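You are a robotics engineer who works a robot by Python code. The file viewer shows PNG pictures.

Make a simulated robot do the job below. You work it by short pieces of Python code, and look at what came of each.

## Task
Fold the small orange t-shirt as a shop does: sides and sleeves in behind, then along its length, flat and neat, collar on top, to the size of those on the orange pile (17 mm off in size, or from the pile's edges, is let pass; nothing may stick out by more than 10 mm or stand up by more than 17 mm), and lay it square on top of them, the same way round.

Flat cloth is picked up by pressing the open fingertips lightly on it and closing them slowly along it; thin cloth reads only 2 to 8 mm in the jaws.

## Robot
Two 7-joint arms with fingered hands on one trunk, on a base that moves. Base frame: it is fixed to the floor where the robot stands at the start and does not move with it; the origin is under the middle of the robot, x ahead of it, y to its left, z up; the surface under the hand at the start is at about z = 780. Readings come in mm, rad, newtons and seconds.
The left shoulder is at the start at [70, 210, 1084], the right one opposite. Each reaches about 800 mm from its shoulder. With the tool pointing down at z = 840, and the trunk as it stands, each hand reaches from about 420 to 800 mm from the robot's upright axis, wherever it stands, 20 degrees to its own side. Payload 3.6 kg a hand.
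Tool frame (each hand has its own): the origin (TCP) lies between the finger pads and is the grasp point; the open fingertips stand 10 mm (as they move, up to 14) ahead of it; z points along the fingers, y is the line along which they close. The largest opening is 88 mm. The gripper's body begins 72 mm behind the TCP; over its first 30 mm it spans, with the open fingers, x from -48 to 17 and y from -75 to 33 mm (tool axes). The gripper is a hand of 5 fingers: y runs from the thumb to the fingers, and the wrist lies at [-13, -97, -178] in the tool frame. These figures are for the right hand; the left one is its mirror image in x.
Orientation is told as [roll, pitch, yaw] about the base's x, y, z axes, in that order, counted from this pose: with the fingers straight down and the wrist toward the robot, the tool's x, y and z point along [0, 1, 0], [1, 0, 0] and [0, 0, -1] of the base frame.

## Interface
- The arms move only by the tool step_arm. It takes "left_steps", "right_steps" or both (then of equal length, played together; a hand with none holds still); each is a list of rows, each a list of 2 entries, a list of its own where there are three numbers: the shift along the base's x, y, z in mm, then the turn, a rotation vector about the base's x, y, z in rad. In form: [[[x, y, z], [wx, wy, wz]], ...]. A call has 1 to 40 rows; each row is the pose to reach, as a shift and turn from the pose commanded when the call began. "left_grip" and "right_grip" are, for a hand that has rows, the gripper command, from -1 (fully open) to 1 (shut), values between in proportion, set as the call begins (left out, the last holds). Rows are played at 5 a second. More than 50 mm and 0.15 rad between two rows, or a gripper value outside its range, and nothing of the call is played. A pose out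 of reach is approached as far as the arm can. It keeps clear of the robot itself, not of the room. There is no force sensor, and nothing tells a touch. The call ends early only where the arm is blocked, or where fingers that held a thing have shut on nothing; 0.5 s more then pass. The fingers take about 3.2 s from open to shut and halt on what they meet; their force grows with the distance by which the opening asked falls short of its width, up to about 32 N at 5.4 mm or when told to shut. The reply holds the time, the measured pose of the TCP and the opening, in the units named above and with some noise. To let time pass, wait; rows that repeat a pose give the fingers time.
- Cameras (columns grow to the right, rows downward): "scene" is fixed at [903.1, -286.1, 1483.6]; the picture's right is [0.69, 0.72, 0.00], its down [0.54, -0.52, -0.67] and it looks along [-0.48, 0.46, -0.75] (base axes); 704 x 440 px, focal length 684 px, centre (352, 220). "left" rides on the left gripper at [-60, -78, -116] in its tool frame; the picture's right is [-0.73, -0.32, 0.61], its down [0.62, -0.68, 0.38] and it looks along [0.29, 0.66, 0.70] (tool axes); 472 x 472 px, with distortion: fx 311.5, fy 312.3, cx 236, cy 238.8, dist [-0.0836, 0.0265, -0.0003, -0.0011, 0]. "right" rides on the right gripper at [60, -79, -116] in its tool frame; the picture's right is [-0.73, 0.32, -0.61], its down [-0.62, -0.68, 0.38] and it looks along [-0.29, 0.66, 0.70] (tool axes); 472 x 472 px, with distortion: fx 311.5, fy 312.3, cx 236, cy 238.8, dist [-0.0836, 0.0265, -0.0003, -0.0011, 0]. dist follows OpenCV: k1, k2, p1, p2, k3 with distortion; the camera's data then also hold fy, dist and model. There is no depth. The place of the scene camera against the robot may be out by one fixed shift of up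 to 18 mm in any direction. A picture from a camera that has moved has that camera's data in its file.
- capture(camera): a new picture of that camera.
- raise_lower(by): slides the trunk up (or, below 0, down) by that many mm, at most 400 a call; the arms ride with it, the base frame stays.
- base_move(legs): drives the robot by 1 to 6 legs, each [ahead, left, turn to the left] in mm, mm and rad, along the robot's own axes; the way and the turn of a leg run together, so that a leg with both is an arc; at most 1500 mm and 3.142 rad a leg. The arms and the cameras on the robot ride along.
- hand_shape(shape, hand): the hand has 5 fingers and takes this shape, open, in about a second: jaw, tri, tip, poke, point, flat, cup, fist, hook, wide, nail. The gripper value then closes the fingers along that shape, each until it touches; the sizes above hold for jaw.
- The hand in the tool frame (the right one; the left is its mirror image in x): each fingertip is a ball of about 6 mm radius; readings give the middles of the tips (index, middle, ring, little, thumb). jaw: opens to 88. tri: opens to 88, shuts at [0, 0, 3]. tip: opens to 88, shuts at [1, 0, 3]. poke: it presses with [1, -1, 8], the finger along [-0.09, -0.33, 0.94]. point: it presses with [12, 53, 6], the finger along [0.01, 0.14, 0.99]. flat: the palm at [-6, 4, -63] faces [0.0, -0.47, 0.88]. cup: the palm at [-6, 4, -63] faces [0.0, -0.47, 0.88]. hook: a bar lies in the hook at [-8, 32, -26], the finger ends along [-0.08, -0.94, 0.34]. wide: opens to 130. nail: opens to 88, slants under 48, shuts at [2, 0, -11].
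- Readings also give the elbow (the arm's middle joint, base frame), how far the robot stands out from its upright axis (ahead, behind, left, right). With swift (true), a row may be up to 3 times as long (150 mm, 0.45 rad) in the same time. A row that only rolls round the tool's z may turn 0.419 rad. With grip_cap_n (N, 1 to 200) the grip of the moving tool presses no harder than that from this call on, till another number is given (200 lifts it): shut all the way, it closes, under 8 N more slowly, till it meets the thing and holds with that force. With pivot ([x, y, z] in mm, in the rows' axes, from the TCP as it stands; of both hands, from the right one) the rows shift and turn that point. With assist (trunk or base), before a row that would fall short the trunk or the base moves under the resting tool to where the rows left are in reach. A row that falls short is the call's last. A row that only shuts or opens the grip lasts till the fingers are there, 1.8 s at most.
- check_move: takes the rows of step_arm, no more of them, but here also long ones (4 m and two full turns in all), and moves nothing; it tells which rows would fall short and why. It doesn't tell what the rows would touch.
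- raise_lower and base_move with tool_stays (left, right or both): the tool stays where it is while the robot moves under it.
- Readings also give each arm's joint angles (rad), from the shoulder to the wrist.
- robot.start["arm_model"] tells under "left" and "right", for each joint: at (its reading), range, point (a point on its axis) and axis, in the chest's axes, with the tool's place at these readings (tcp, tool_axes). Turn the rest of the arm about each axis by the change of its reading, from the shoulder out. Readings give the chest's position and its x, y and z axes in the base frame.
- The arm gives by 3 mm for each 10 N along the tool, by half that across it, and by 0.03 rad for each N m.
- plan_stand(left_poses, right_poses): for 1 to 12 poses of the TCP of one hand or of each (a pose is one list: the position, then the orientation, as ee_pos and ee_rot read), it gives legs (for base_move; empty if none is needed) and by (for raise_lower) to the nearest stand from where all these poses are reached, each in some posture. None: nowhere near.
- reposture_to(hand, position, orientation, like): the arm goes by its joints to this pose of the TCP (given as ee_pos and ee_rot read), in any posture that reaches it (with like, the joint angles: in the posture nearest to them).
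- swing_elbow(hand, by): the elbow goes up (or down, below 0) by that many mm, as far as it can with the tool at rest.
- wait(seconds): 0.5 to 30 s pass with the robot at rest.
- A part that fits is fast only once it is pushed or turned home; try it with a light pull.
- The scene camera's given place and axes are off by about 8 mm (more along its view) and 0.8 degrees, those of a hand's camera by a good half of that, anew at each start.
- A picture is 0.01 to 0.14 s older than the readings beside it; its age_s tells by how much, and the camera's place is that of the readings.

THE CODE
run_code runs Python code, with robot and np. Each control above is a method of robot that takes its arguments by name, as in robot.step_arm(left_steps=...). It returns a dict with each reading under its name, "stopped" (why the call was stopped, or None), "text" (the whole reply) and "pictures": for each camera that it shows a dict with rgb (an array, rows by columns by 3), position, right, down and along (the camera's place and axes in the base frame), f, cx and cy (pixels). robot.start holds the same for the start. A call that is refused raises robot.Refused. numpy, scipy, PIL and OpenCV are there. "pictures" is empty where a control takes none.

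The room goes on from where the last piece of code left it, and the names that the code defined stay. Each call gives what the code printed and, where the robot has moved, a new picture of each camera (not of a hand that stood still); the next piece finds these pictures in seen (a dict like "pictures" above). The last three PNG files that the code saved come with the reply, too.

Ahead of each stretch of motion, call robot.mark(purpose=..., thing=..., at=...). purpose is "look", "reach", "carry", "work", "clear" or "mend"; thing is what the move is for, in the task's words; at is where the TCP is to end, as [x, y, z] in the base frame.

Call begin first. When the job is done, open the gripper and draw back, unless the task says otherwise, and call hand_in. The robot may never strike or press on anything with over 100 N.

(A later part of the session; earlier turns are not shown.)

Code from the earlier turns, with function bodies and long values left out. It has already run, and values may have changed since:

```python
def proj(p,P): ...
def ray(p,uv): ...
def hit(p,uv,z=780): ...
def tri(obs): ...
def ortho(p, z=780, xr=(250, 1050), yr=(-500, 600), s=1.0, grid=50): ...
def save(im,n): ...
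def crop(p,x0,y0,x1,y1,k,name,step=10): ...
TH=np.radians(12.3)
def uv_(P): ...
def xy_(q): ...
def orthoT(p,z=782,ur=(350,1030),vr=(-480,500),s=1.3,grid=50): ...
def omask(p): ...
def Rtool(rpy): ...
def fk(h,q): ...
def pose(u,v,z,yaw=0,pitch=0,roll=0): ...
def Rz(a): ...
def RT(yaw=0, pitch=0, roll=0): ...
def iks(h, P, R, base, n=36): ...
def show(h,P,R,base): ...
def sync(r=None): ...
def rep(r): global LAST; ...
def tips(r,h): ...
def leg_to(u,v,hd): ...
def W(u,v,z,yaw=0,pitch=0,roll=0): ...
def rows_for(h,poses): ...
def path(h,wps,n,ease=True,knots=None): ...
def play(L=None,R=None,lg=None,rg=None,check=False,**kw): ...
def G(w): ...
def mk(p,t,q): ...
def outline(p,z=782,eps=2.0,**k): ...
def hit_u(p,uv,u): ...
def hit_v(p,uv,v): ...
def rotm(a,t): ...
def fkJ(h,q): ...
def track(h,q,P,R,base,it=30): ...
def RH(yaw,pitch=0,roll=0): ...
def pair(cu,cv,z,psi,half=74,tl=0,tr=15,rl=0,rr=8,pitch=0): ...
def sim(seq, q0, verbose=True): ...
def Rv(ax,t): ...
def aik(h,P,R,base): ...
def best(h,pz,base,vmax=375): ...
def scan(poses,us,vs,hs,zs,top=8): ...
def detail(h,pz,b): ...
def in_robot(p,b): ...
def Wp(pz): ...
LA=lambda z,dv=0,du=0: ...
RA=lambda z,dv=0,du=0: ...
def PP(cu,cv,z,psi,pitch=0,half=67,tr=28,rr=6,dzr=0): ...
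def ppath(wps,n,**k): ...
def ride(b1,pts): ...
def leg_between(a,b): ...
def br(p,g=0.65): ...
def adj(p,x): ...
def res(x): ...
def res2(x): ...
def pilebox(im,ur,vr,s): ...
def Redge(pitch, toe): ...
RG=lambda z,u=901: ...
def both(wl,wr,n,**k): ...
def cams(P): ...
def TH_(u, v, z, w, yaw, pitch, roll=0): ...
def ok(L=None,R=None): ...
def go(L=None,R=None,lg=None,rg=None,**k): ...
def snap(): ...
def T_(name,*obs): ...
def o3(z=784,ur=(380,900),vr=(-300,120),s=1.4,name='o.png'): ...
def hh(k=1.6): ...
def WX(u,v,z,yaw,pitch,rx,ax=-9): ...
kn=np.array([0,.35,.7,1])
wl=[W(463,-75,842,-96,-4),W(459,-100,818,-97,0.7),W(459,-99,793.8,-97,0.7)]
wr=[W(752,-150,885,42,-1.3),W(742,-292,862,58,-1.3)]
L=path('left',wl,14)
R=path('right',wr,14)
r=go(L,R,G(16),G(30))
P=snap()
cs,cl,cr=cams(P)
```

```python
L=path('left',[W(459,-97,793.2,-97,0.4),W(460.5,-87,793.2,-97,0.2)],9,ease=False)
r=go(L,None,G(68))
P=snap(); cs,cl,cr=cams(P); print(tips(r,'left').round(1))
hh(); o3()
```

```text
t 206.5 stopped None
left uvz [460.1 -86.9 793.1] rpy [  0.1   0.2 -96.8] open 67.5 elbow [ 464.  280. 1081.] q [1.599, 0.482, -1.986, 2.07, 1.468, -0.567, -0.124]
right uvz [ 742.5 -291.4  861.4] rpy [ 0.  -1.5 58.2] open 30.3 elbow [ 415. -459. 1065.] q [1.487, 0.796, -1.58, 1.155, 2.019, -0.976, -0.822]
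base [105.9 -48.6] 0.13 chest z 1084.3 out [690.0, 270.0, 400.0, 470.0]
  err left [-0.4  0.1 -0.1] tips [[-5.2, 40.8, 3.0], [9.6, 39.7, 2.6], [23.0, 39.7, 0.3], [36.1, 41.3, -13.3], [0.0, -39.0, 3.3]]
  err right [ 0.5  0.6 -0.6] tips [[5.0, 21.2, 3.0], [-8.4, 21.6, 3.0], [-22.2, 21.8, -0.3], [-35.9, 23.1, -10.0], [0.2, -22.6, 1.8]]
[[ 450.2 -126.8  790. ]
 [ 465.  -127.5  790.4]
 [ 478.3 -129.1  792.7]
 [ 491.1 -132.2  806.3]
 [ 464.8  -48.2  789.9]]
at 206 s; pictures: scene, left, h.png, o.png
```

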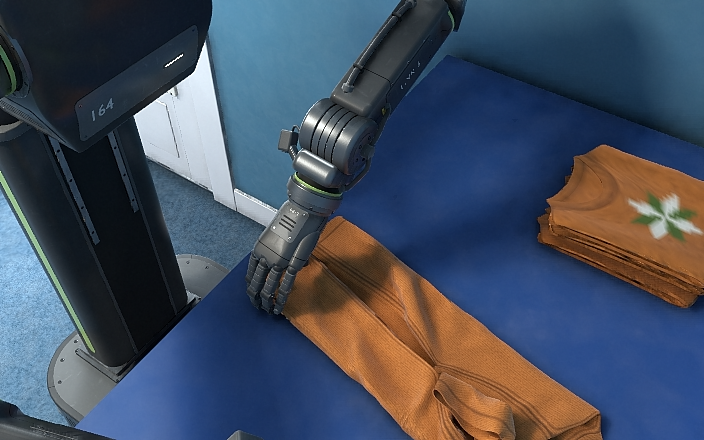

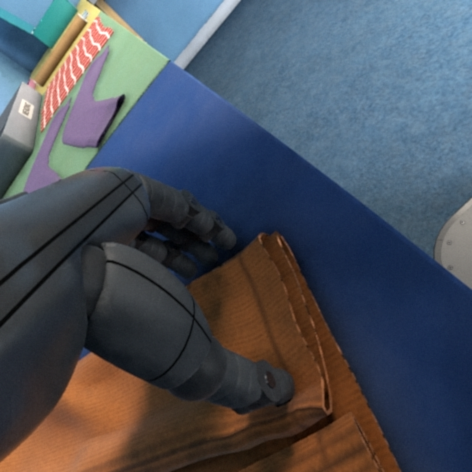

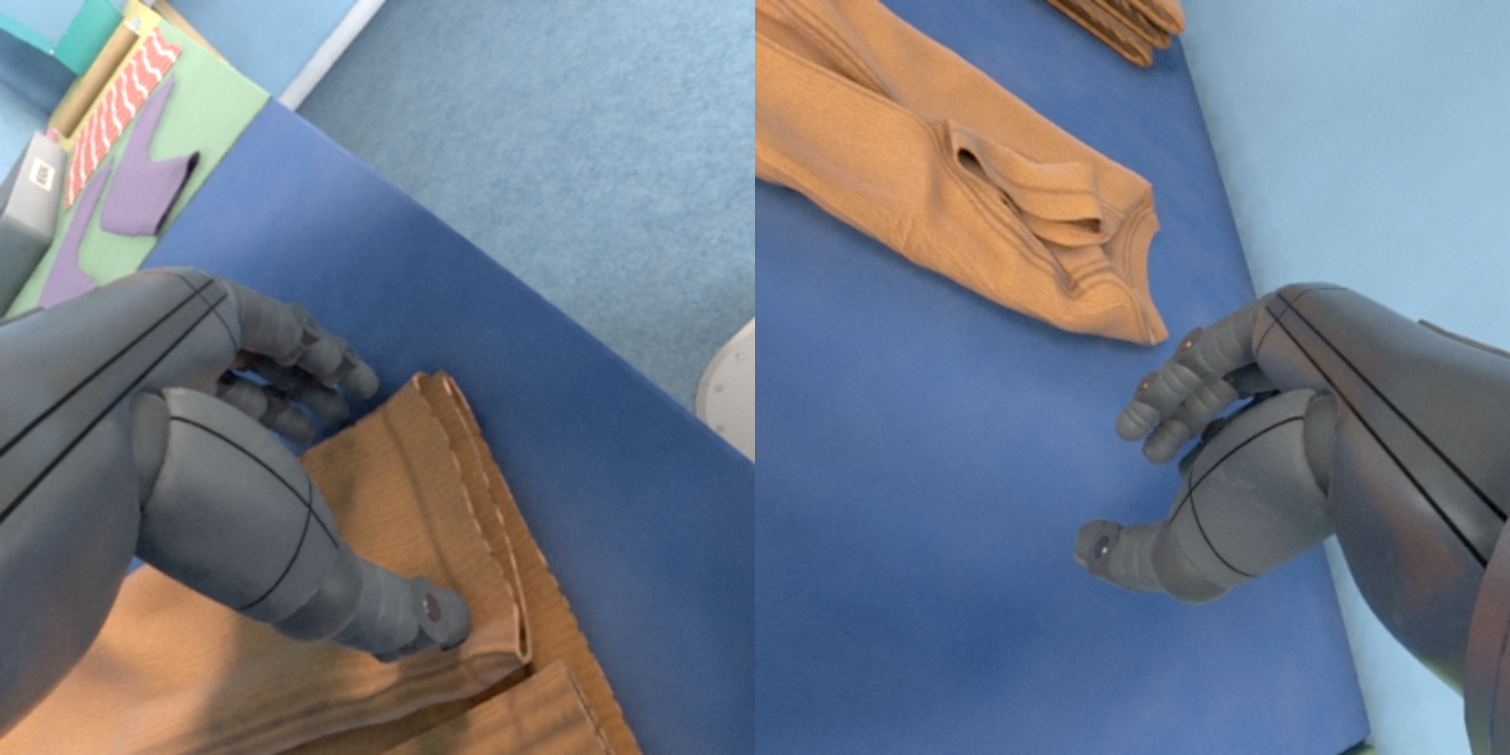

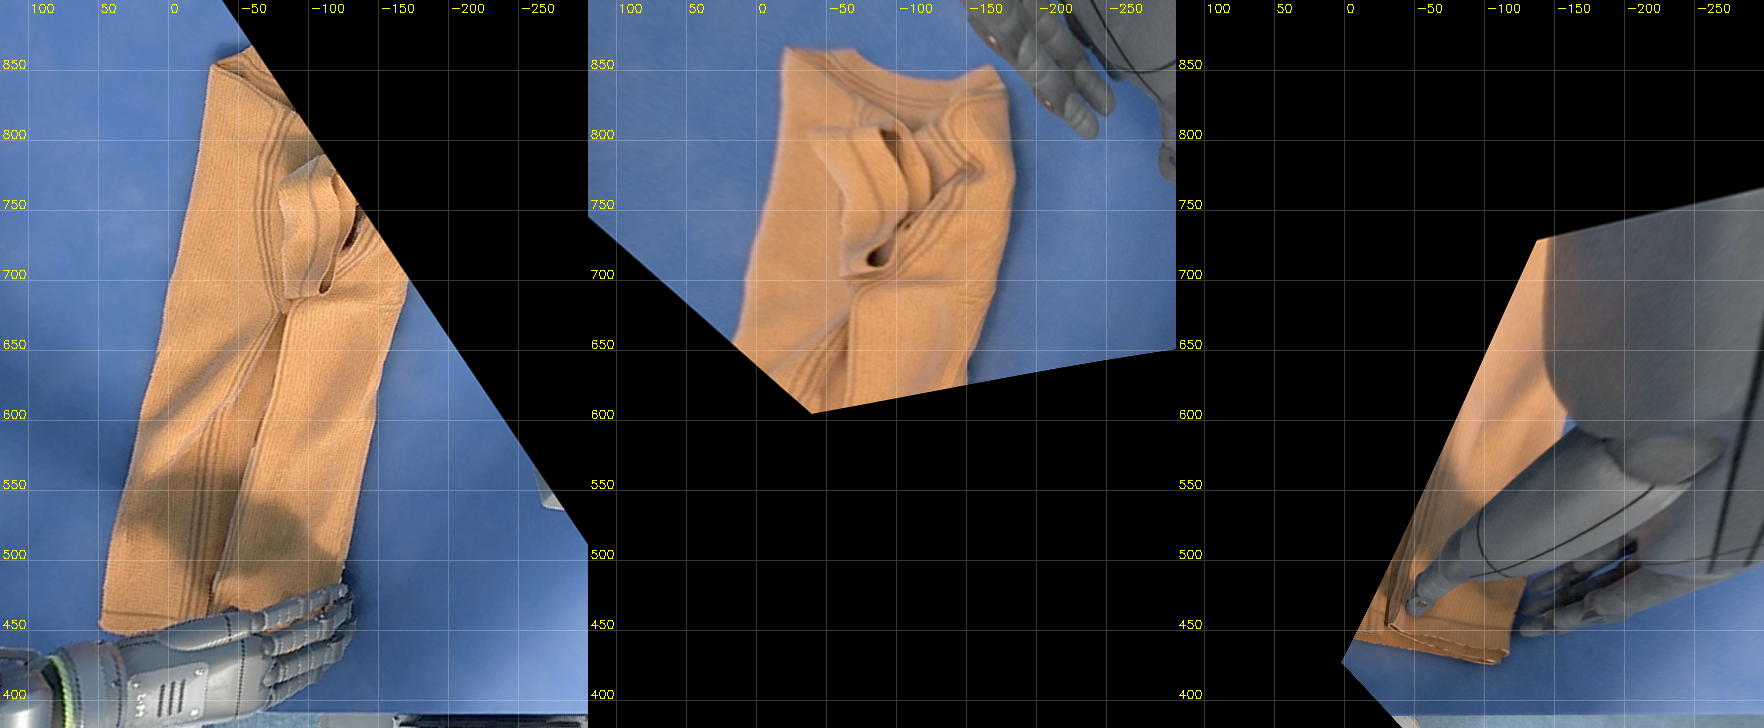

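```python
L=path('left',[W(459.5,-94,793.0,-97,0.0),W(457,-104,793.0,-97,0.0)],5,ease=False)
mk('work','small orange t-shirt',[457,-104,793]); r=go(L,None)
L=path('left',[W(457,-104,815,-96,-1),W(520,-95,860,-84,-1.3),W(665,-90,880,-58,-1.3)],14)
mk('reach','small orange t-shirt',[745,-125,815]); r=go(L,None,G(50))
P=snap(); cs,cl,cr=cams(P)
hh(); o3(); crop(br(cr),90,50,290,230,5,'c.png')
```

```text
t 207.9 stopped None
left uvz [ 456.5 -103.7  792.7] rpy [  0.    0.2 -96.7] open 70.0 elbow [ 470.  264. 1078.] q [1.588, 0.429, -1.972, 2.053, 1.431, -0.572, -0.063]
right uvz [ 742.6 -291.4  861.4] rpy [ 0.  -1.5 58.2] open 30.3 elbow [ 415. -459. 1065.] q [1.489, 0.796, -1.58, 1.155, 2.019, -0.974, -0.822]
base [105.9 -48.5] 0.13 chest z 1084.3 out [690.0, 270.0, 380.0, 470.0]
  err left [-0.5  0.3 -0.3] tips [[-5.2, 40.8, 3.0], [9.6, 39.7, 2.6], [23.0, 39.7, 0.3], [36.1, 41.3, -13.3], [-0.8, -41.6, 2.5]]
  err right [ 0.6  0.6 -0.6] tips [[5.0, 21.2, 3.0], [-8.4, 21.6, 3.0], [-22.2, 21.8, -0.3], [-35.9, 23.1, -10.0], [0.2, -22.6, 1.8]]
t 211.2 stopped None
left uvz [664.1 -89.7 879.6] rpy [  0.   -1.  -57.7] open 50.0 elbow [ 473.  250. 1119.] q [1.721, 0.382, -1.859, 1.562, 1.581, -0.686, 0.209]
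right uvz [ 742.6 -291.5  861.3] rpy [ 0.  -1.5 58.2] open 30.3 elbow [ 415. -459. 1064.] q [1.491, 0.798, -1.58, 1.159, 2.018, -0.976, -0.819]
base [105.9 -48.5] 0.13 chest z 1083.3 out [690.0, 270.0, 370.0, 470.0]
  err left [-0.9  0.3 -0.4] tips [[-5.7, 30.6, 3.2], [8.4, 31.0, 2.4], [23.4, 29.9, 0.0], [36.2, 33.8, -10.9], [-0.1, -31.2, 2.9]]
  err right [ 0.6  0.5 -0.7] tips [[5.0, 21.2, 3.0], [-8.4, 21.6, 3.0], [-22.2, 21.8, -0.3], [-35.9, 23.1, -10.0], [0.2, -22.6, 1.8]]
at 211 s; pictures: scene, left, h.png, o.png, c.png
```

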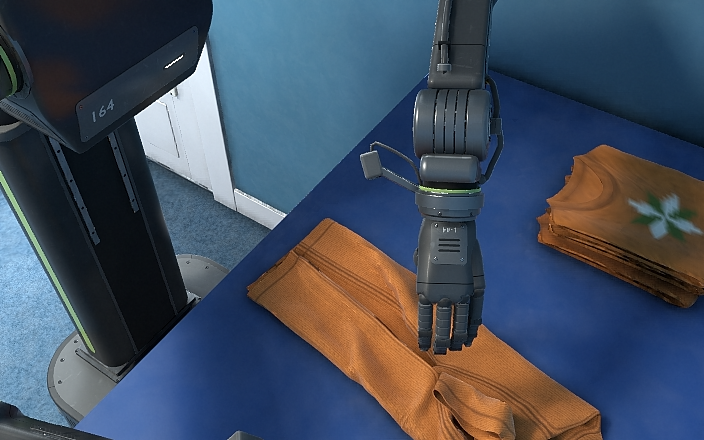

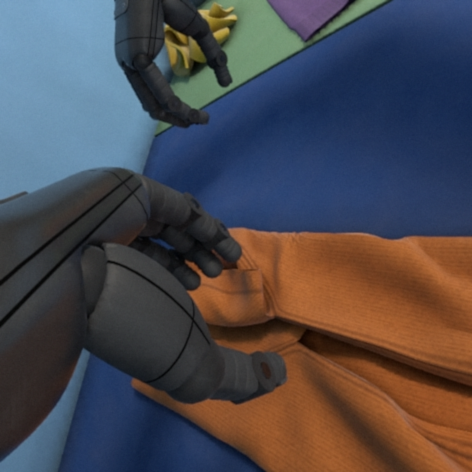

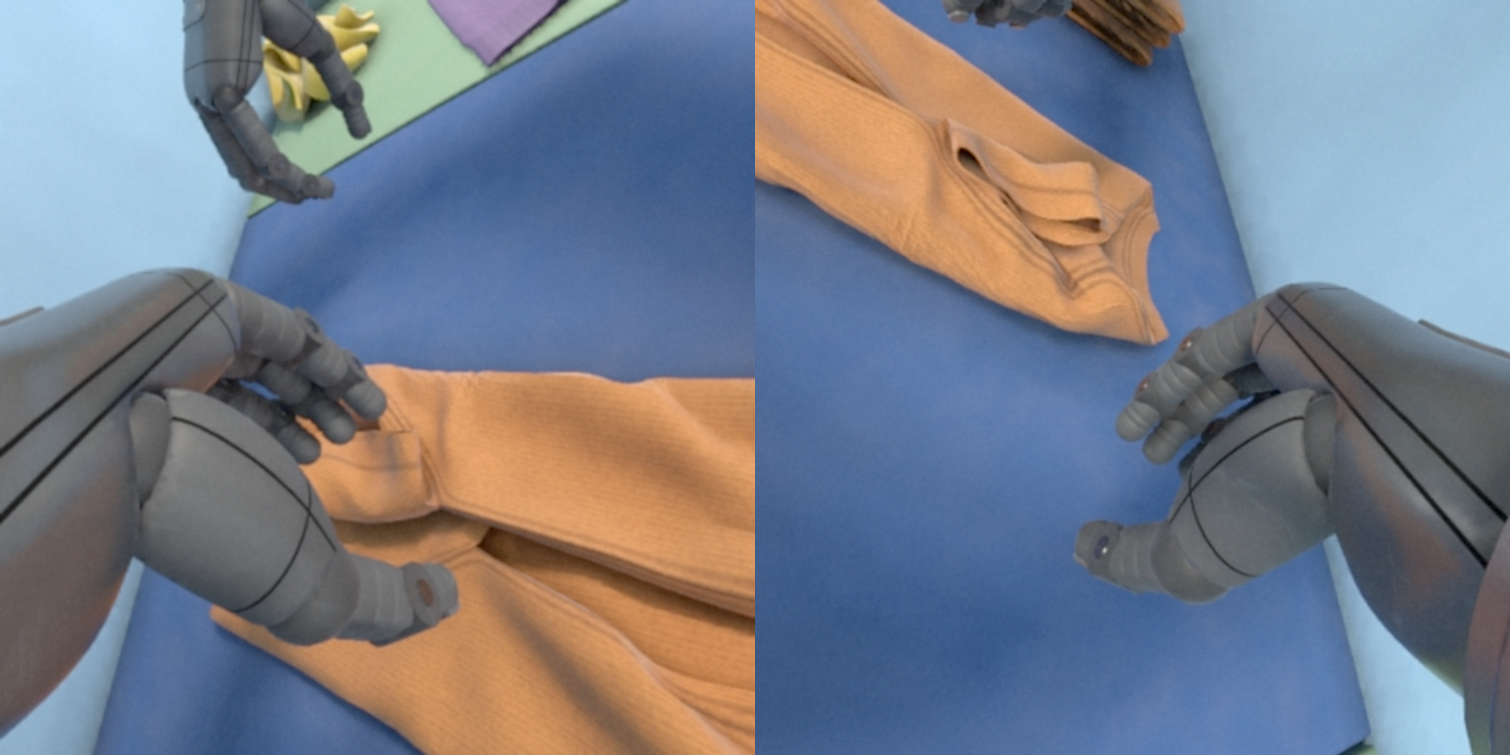

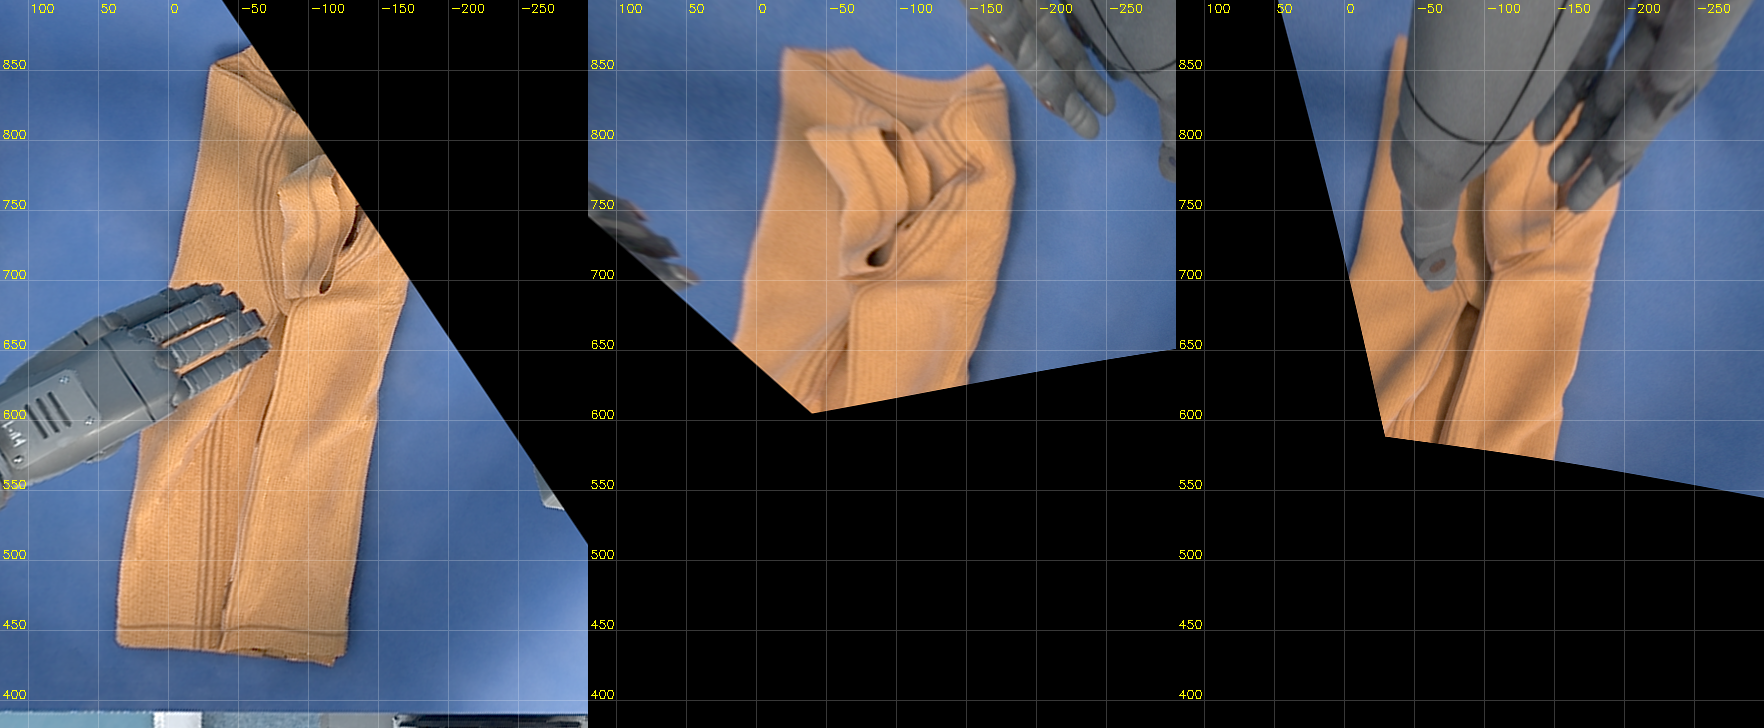

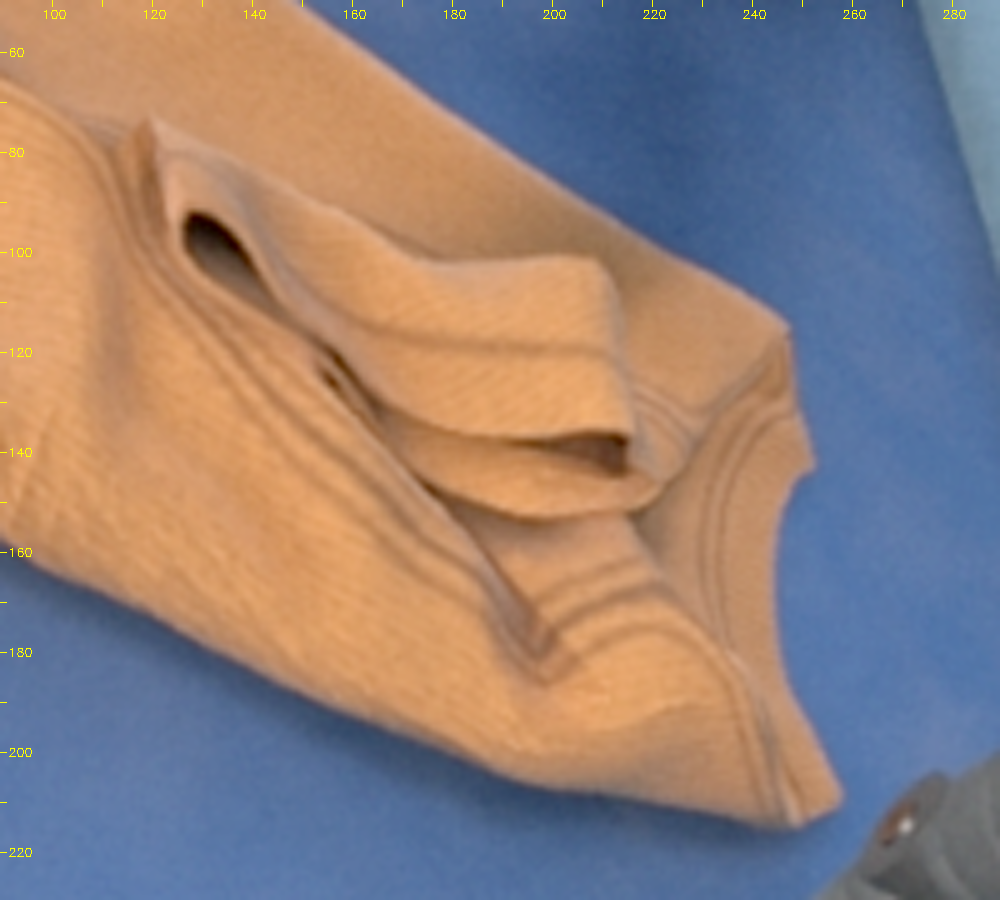

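```python
T_('under',(cr,(127,92)),(cs,(434,390)),(cl,(261,270)))
T_('tip',(cr,(215,137)),(cs,(499,433)))
T_('midupper',(cr,(167,130)),(cs,(463,421)))
T_('crease far',(cr,(209,102)),(cs,(510,408)))
T_('crease near',(cr,(120,74)),(cs,(442,372)))
T_('lsh',(cr,(247,115)),(cs,(599,412)),(cl,(131,381)))
crop(br(cs),400,350,560,440,7,'a.png'); crop(br(cl),150,200,330,360,6,'b.png')
```

```text
under [ 697.2 -129.5  821.9] [[-0.5, 0.3], [-1.2, 0.2], [-2.0, 1.3]]
tip [ 776.6 -133.8  821. ] [[-0.2, -0.7], [0.1, 0.6]]
midupper [ 737.8 -134.9  807.4] [[0.3, 0.6], [-0.1, -0.5]]
crease far [ 772.1 -102.1  825.6] [[1.3, 3.2], [-0.8, -2.8]]
crease near [ 693.6 -100.9  813.7] [[-0.3, -0.5], [0.2, 0.4]]
lsh [852.8 -41.4 797.7] [[1.5, -0.5], [-0.9, 0.7], [1.0, 1.1]]
at 211 s; pictures: a.png, b.png
```

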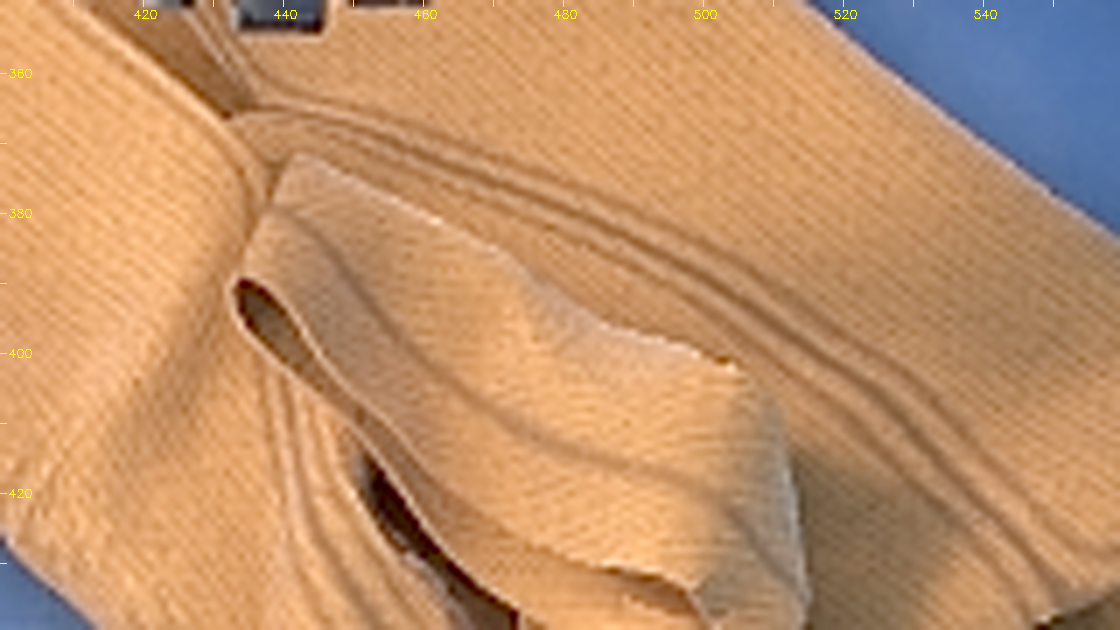

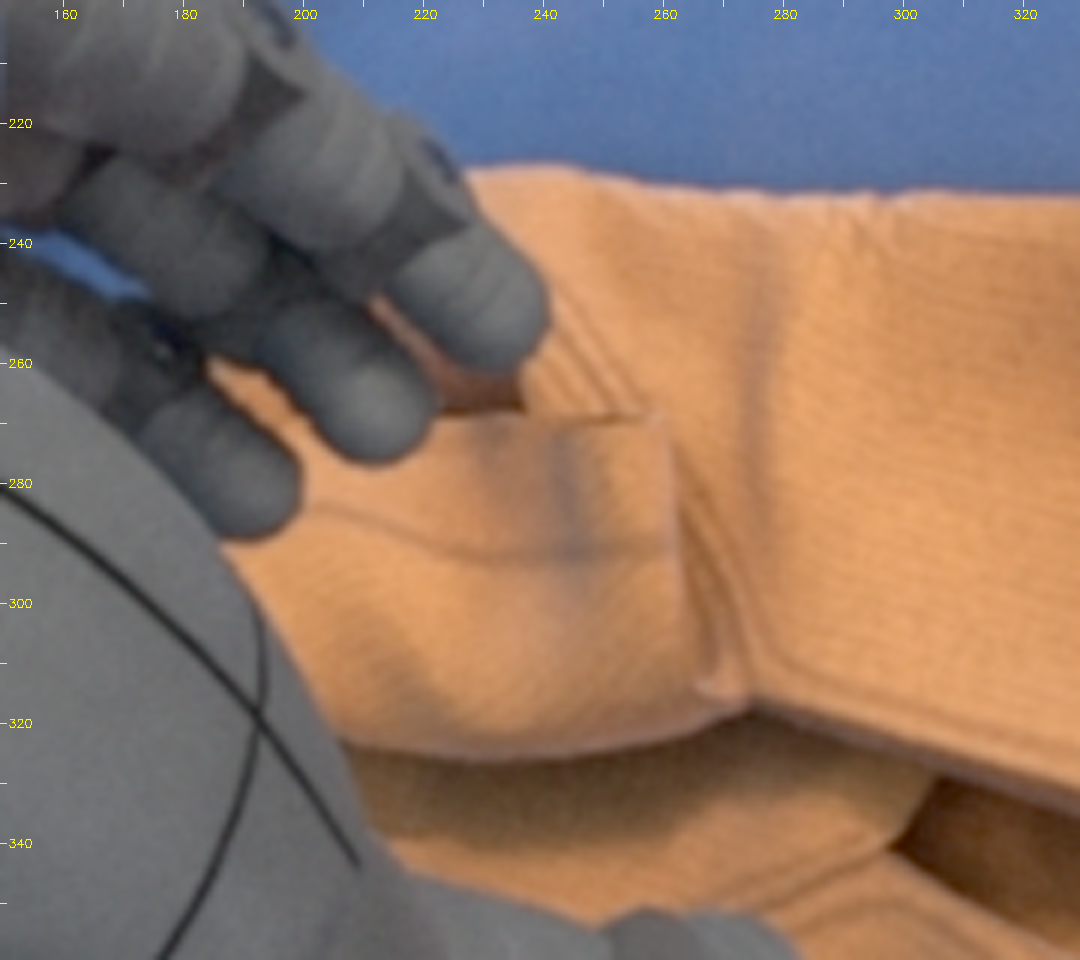

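```python
for q in [(135,107),(155,119),(166,136),(176,147),(195,153),(212,152),(221,146)]:
    print(q,[uv_(hit(cr,q,z))[0].round(0).tolist() for z in (802,808,814)])
T_('low near',(cr,(136,107)),(cs,(439,402)))
T_('low mid',(cr,(170,142)),(cs,(468,433)))
for q in [(140,186),(170,199),(195,207),(225,210),(248,215),(258,209)]:
    print('edge',q,[uv_(hit(cr,q,z))[0].round(0).tolist() for z in (784,790)])
def FT(u,v,z,w,yaw,pitch,roll=0,x=9.0):   # left-hand pose by the middle fingertip
    Rm=RT(yaw,pitch,roll); P=np.array([u,v,z])-Rm@np.array([x,w/2+6,3.0]); return (xy_(P),Rz(TH)@Rm)
p=FT(752,-156,804,70,-64,5); print(uv_(p[0])); detail('left',(uv_(p[0]),RT(-64,5,0)),(106,-48.5,0.1,1083))
```

```text
(135, 107) [[712.0, -117.0, 802.0], [709.0, -124.0, 808.0], [707.0, -131.0, 814.0]]
(155, 119) [[729.0, -121.0, 802.0], [727.0, -128.0, 808.0], [724.0, -135.0, 814.0]]
(166, 136) [[739.0, -136.0, 802.0], [736.0, -142.0, 808.0], [733.0, -149.0, 814.0]]
(176, 147) [[749.0, -144.0, 802.0], [745.0, -150.0, 808.0], [742.0, -156.0, 814.0]]
(195, 153) [[768.0, -142.0, 802.0], [763.0, -148.0, 808.0], [759.0, -155.0, 814.0]]
(212, 152) [[787.0, -133.0, 802.0], [782.0, -139.0, 808.0], [777.0, -146.0, 814.0]]
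(221, 146) [[799.0, -120.0, 802.0], [794.0, -127.0, 808.0], [788.0, -134.0, 814.0]]
low near [ 707.6 -134.2  815.9] [[0.5, 1.0], [-0.2, -0.8]]
low mid [ 746.4 -137.8  797.4] [[0.9, 2.2], [-0.3, -1.9]]
edge (140, 186) [[725.0, -180.0, 784.0], [722.0, -185.0, 790.0]]
edge (170, 199) [[751.0, -185.0, 784.0], [748.0, -189.0, 790.0]]
edge (195, 207) [[775.0, -186.0, 784.0], [771.0, -190.0, 790.0]]
edge (225, 210) [[809.0, -180.0, 784.0], [804.0, -185.0, 790.0]]
edge (248, 215) [[838.0, -178.0, 784.0], [832.0, -183.0, 790.0]]
edge (258, 209) [[854.0, -167.0, 784.0], [847.0, -172.0, 790.0]]
[ 726.12064977 -123.4700171   810.56196955]
   left d=574 best 0.42@85 ok (np.int64(30), np.int64(140)) m110 0.39 q110 [ 1.6 -0.  -2.   0.8  2.1 -0.8 -0.5] elbow v max 137 @110 130
at 211 s; pictures: none, as the robot has not moved
```

```python
a=lambda u,v,z: FT(u,v,z,70,-64,5)
L=path('left',[a(745,-160,850),a(753,-158,815),a(753,-157,799)],10)
mk('work','small orange t-shirt',uv_(a(763,-20,798)[0])); r=go(L,None,G(70))
P=snap(); cs,cl,cr=cams(P); print(tips(r,'left').round(1))
hh(); crop(br(cr),90,50,290,230,5,'c.png')
```

```text
t 214.2 stopped None
left uvz [ 726.7 -124.3  805.5] rpy [  0.2   5.1 -63.7] open 70.6 elbow [ 486.  148. 1052.] q [1.478, 0.051, -1.759, 0.888, 1.806, -0.829, -0.361]
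right uvz [ 742.6 -291.5  861.3] rpy [ 0.  -1.5 58.2] open 30.3 elbow [ 415. -459. 1066.] q [1.487, 0.798, -1.581, 1.159, 2.018, -0.972, -0.822]
base [105.9 -48.5] 0.13 chest z 1085.6 out [690.0, 270.0, 270.0, 470.0]
  err left [-0.4  0.2 -0.1] tips [[-5.6, 40.8, 4.0], [9.9, 40.4, 2.6], [22.8, 40.8, 1.3], [35.2, 40.8, -12.3], [0.2, -42.2, 3.2]]
  err right [ 0.6  0.5 -0.7] tips [[5.0, 21.2, 3.0], [-8.4, 21.6, 3.0], [-22.2, 21.8, -0.3], [-35.9, 23.1, -10.0], [0.2, -22.6, 1.8]]
[[ 739.6 -162.8  797.9]
 [ 753.3 -155.7  799.3]
 [ 765.1 -150.5  800.6]
 [ 776.7 -146.1  814.2]
 [ 708.1  -86.2  806.1]]
at 214 s; pictures: scene, left, h.png, c.png
```

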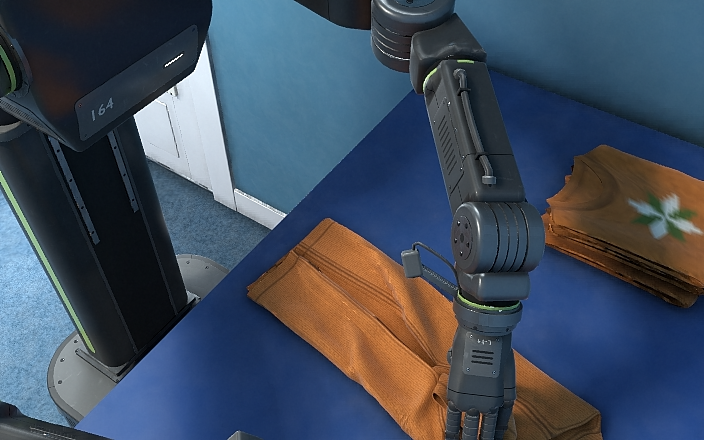

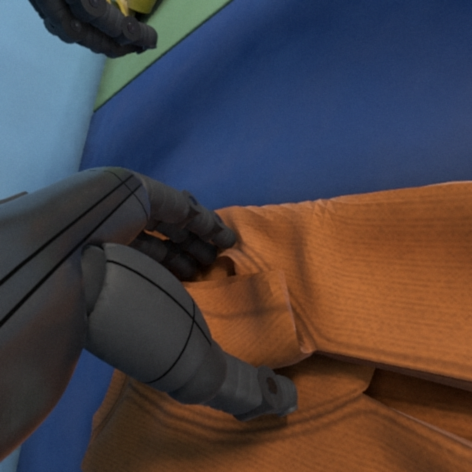

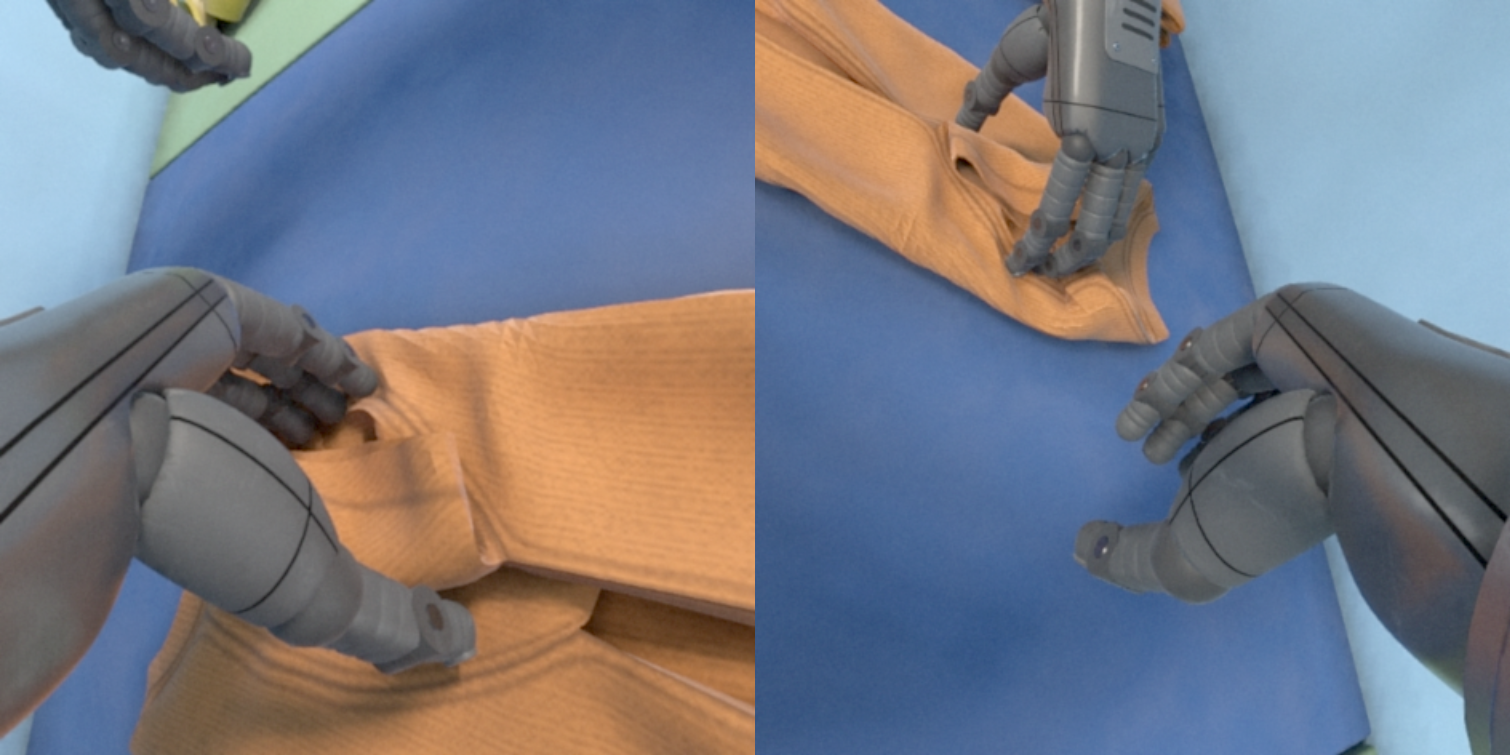

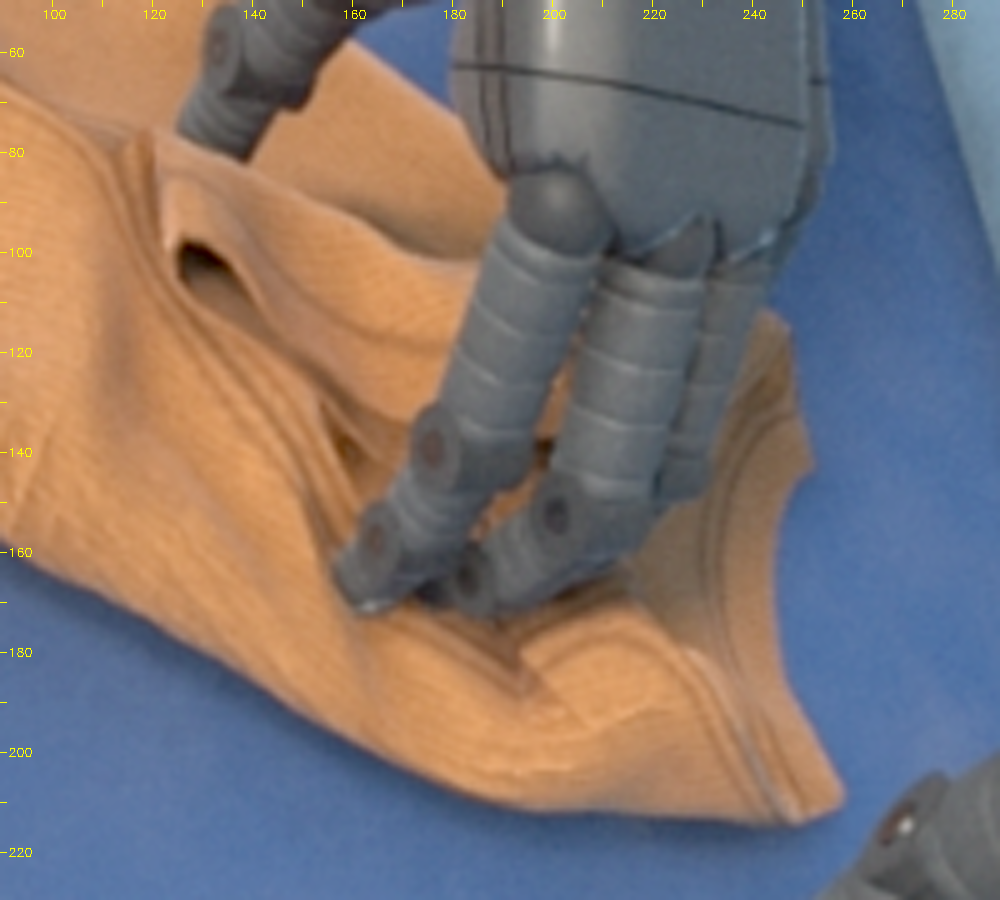

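```python
L=path('left',[a(755,-138,799),a(756,-118,805),a(757,-95,808)],8,ease=False)
r=go(L,None)
P=snap(); cs,cl,cr=cams(P); print(tips(r,'left').round(1))
hh(); crop(br(cr),90,30,290,230,5,'c.png'); crop(br(cs),400,330,600,440,6,'a.png')
```

```text
t 216.3 stopped None
left uvz [730.2 -62.3 814.7] rpy [  0.2   5.1 -63.7] open 70.6 elbow [ 484.  205. 1057.] q [1.491, 0.236, -1.726, 1.045, 1.791, -0.85, -0.391]
right uvz [ 742.7 -291.4  861.4] rpy [ 0.  -1.5 58.2] open 30.3 elbow [ 415. -459. 1066.] q [1.485, 0.798, -1.58, 1.159, 2.018, -0.972, -0.822]
base [105.9 -48.5] 0.13 chest z 1085.6 out [690.0, 270.0, 320.0, 470.0]
  err left [-0.9  0.2  0.1] tips [[-5.6, 40.8, 4.0], [9.9, 40.4, 2.6], [23.2, 42.0, 1.4], [35.2, 40.8, -12.3], [0.2, -42.2, 3.2]]
  err right [ 0.7  0.6 -0.6] tips [[5.0, 21.2, 3.0], [-8.4, 21.6, 3.0], [-22.2, 21.8, -0.3], [-35.9, 23.1, -10.0], [0.2, -22.6, 1.8]]
[[ 743.  -100.9  807.1]
 [ 756.8  -93.8  808.5]
 [ 769.5  -89.4  809.6]
 [ 780.2  -84.1  823.4]
 [ 711.6  -24.3  815.3]]
at 216 s; pictures: scene, left, h.png, c.png, a.png
```

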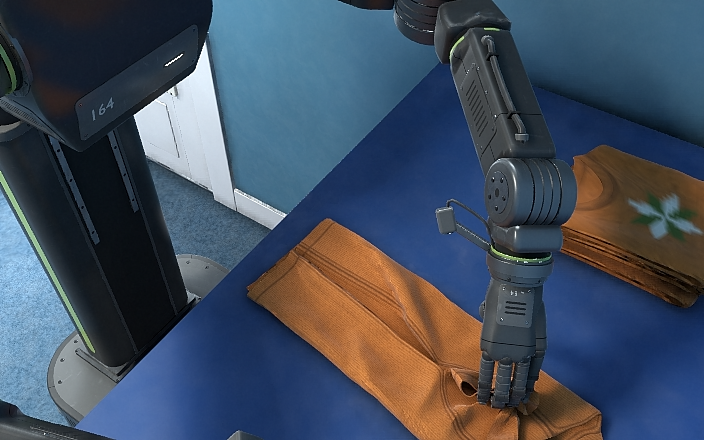

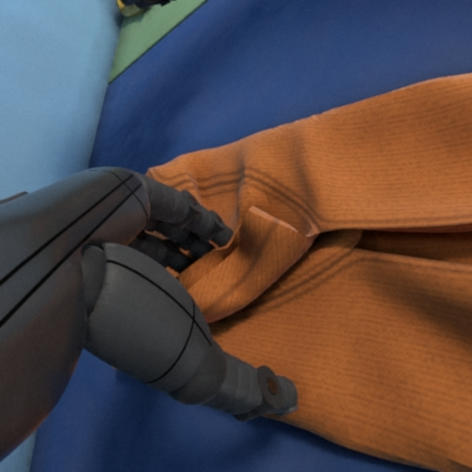

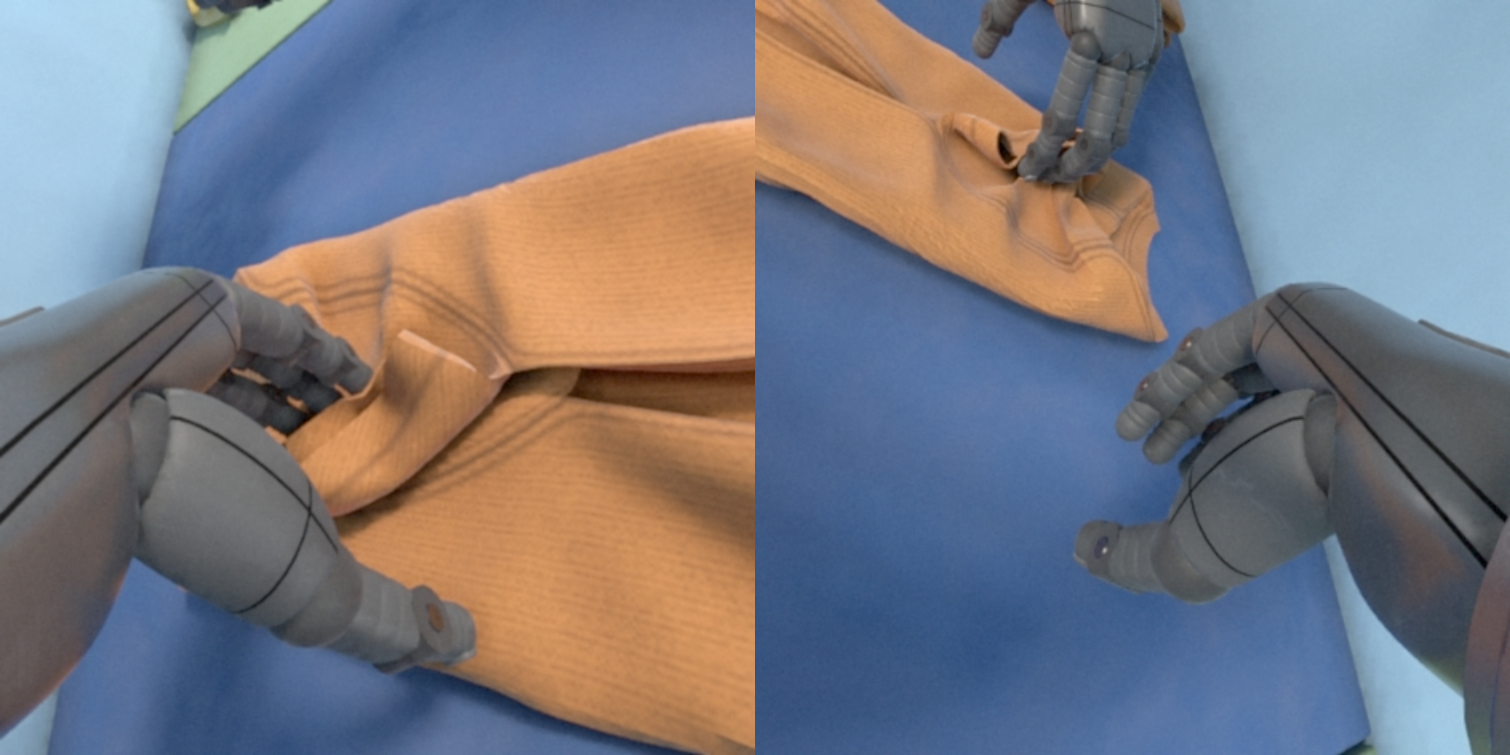

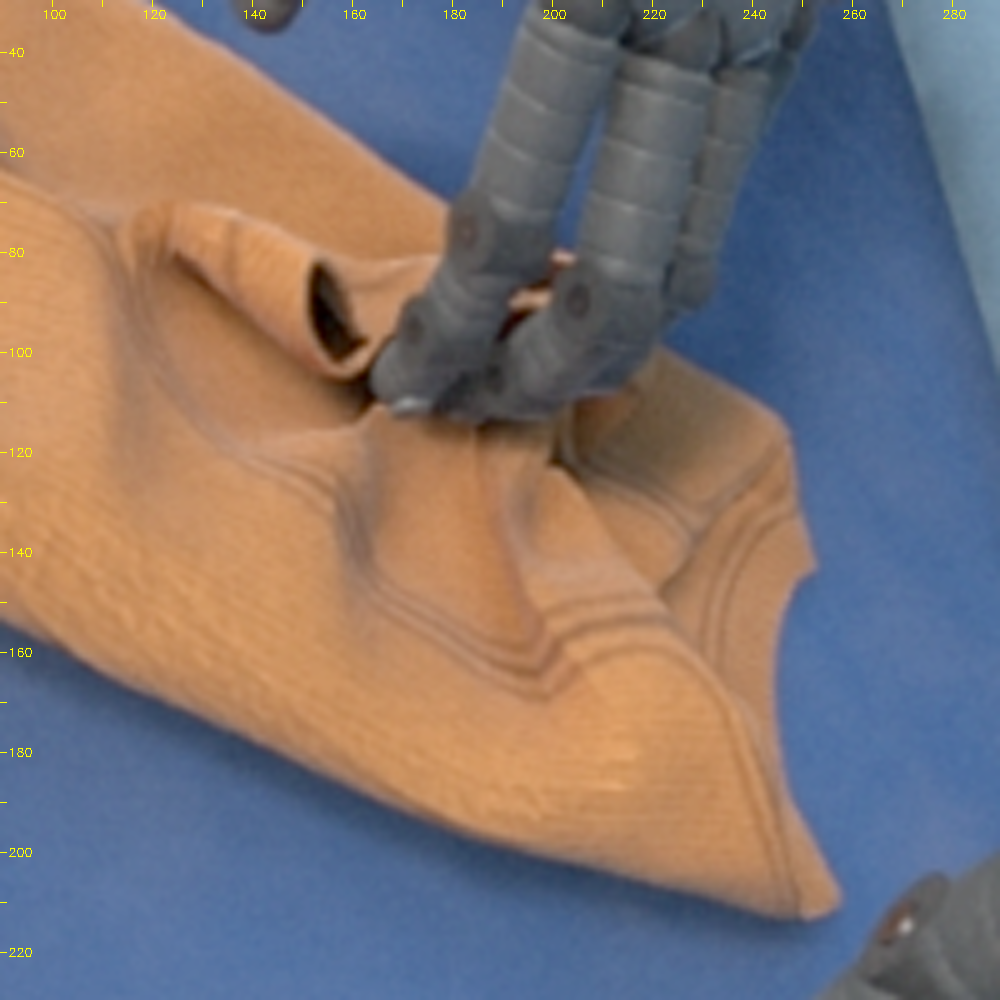

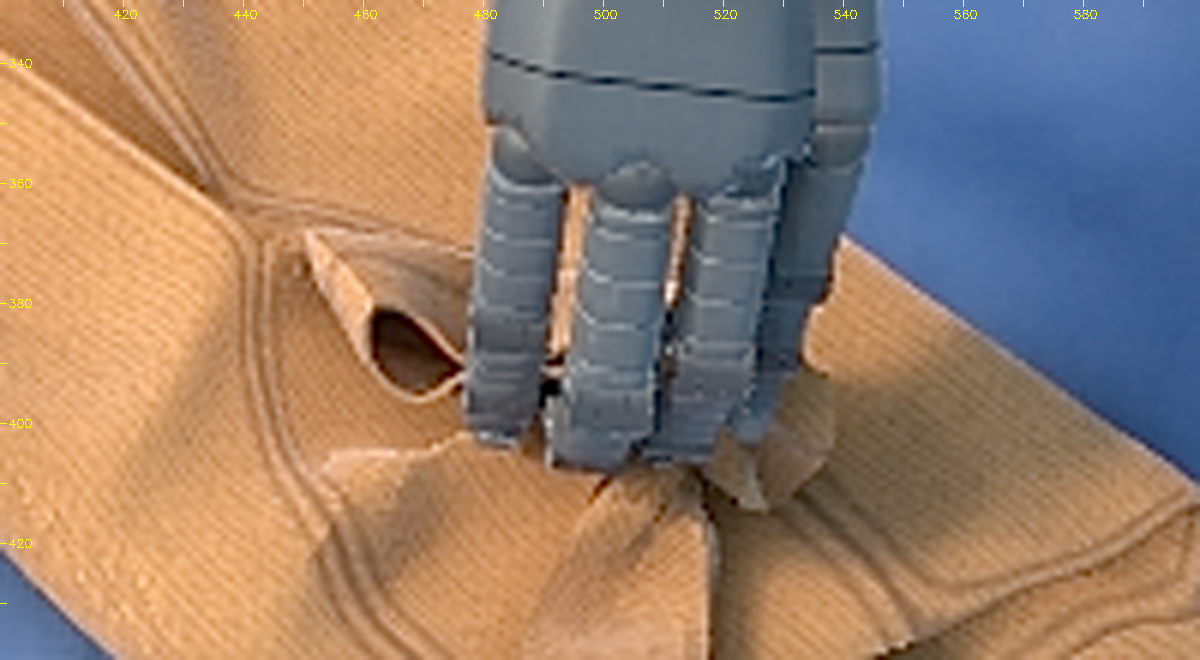

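```python
L=path('left',[a(757,-72,810),a(757,-50,808)],6,ease=False)
r=go(L,None)
P=snap(); cs,cl,cr=cams(P); print(tips(r,'left').round(1))
hh(); crop(br(cr),90,30,290,230,5,'c.png'); crop(br(cs),400,310,600,440,6,'a.png')
```

```text
t 217.9 stopped None
left uvz [730.7 -16.9 814.7] rpy [  0.2   5.1 -63.7] open 70.6 elbow [ 477.  240. 1060.] q [1.51, 0.353, -1.745, 1.122, 1.834, -0.848, -0.449]
right uvz [ 742.7 -291.2  861.4] rpy [ 0.  -1.5 58.2] open 30.3 elbow [ 415. -459. 1064.] q [1.491, 0.799, -1.58, 1.159, 2.018, -0.976, -0.819]
base [105.9 -48.5] 0.13 chest z 1083.3 out [690.0, 270.0, 360.0, 470.0]
  err left [-0.5  0.5  0.1] tips [[-5.6, 40.8, 4.0], [9.9, 40.4, 2.6], [23.2, 42.0, 1.4], [35.2, 40.8, -12.3], [0.2, -42.2, 3.2]]
  err right [ 0.7  0.8 -0.6] tips [[5.0, 21.2, 3.0], [-8.4, 21.6, 3.0], [-22.2, 21.8, -0.3], [-35.9, 23.1, -10.0], [0.2, -22.6, 1.8]]
[[743.5 -55.5 807.1]
 [757.3 -48.4 808.5]
 [770.  -44.1 809.6]
 [780.7 -38.8 823.4]
 [712.1  21.1 815.3]]
at 218 s; pictures: scene, left, h.png, c.png, a.png
```

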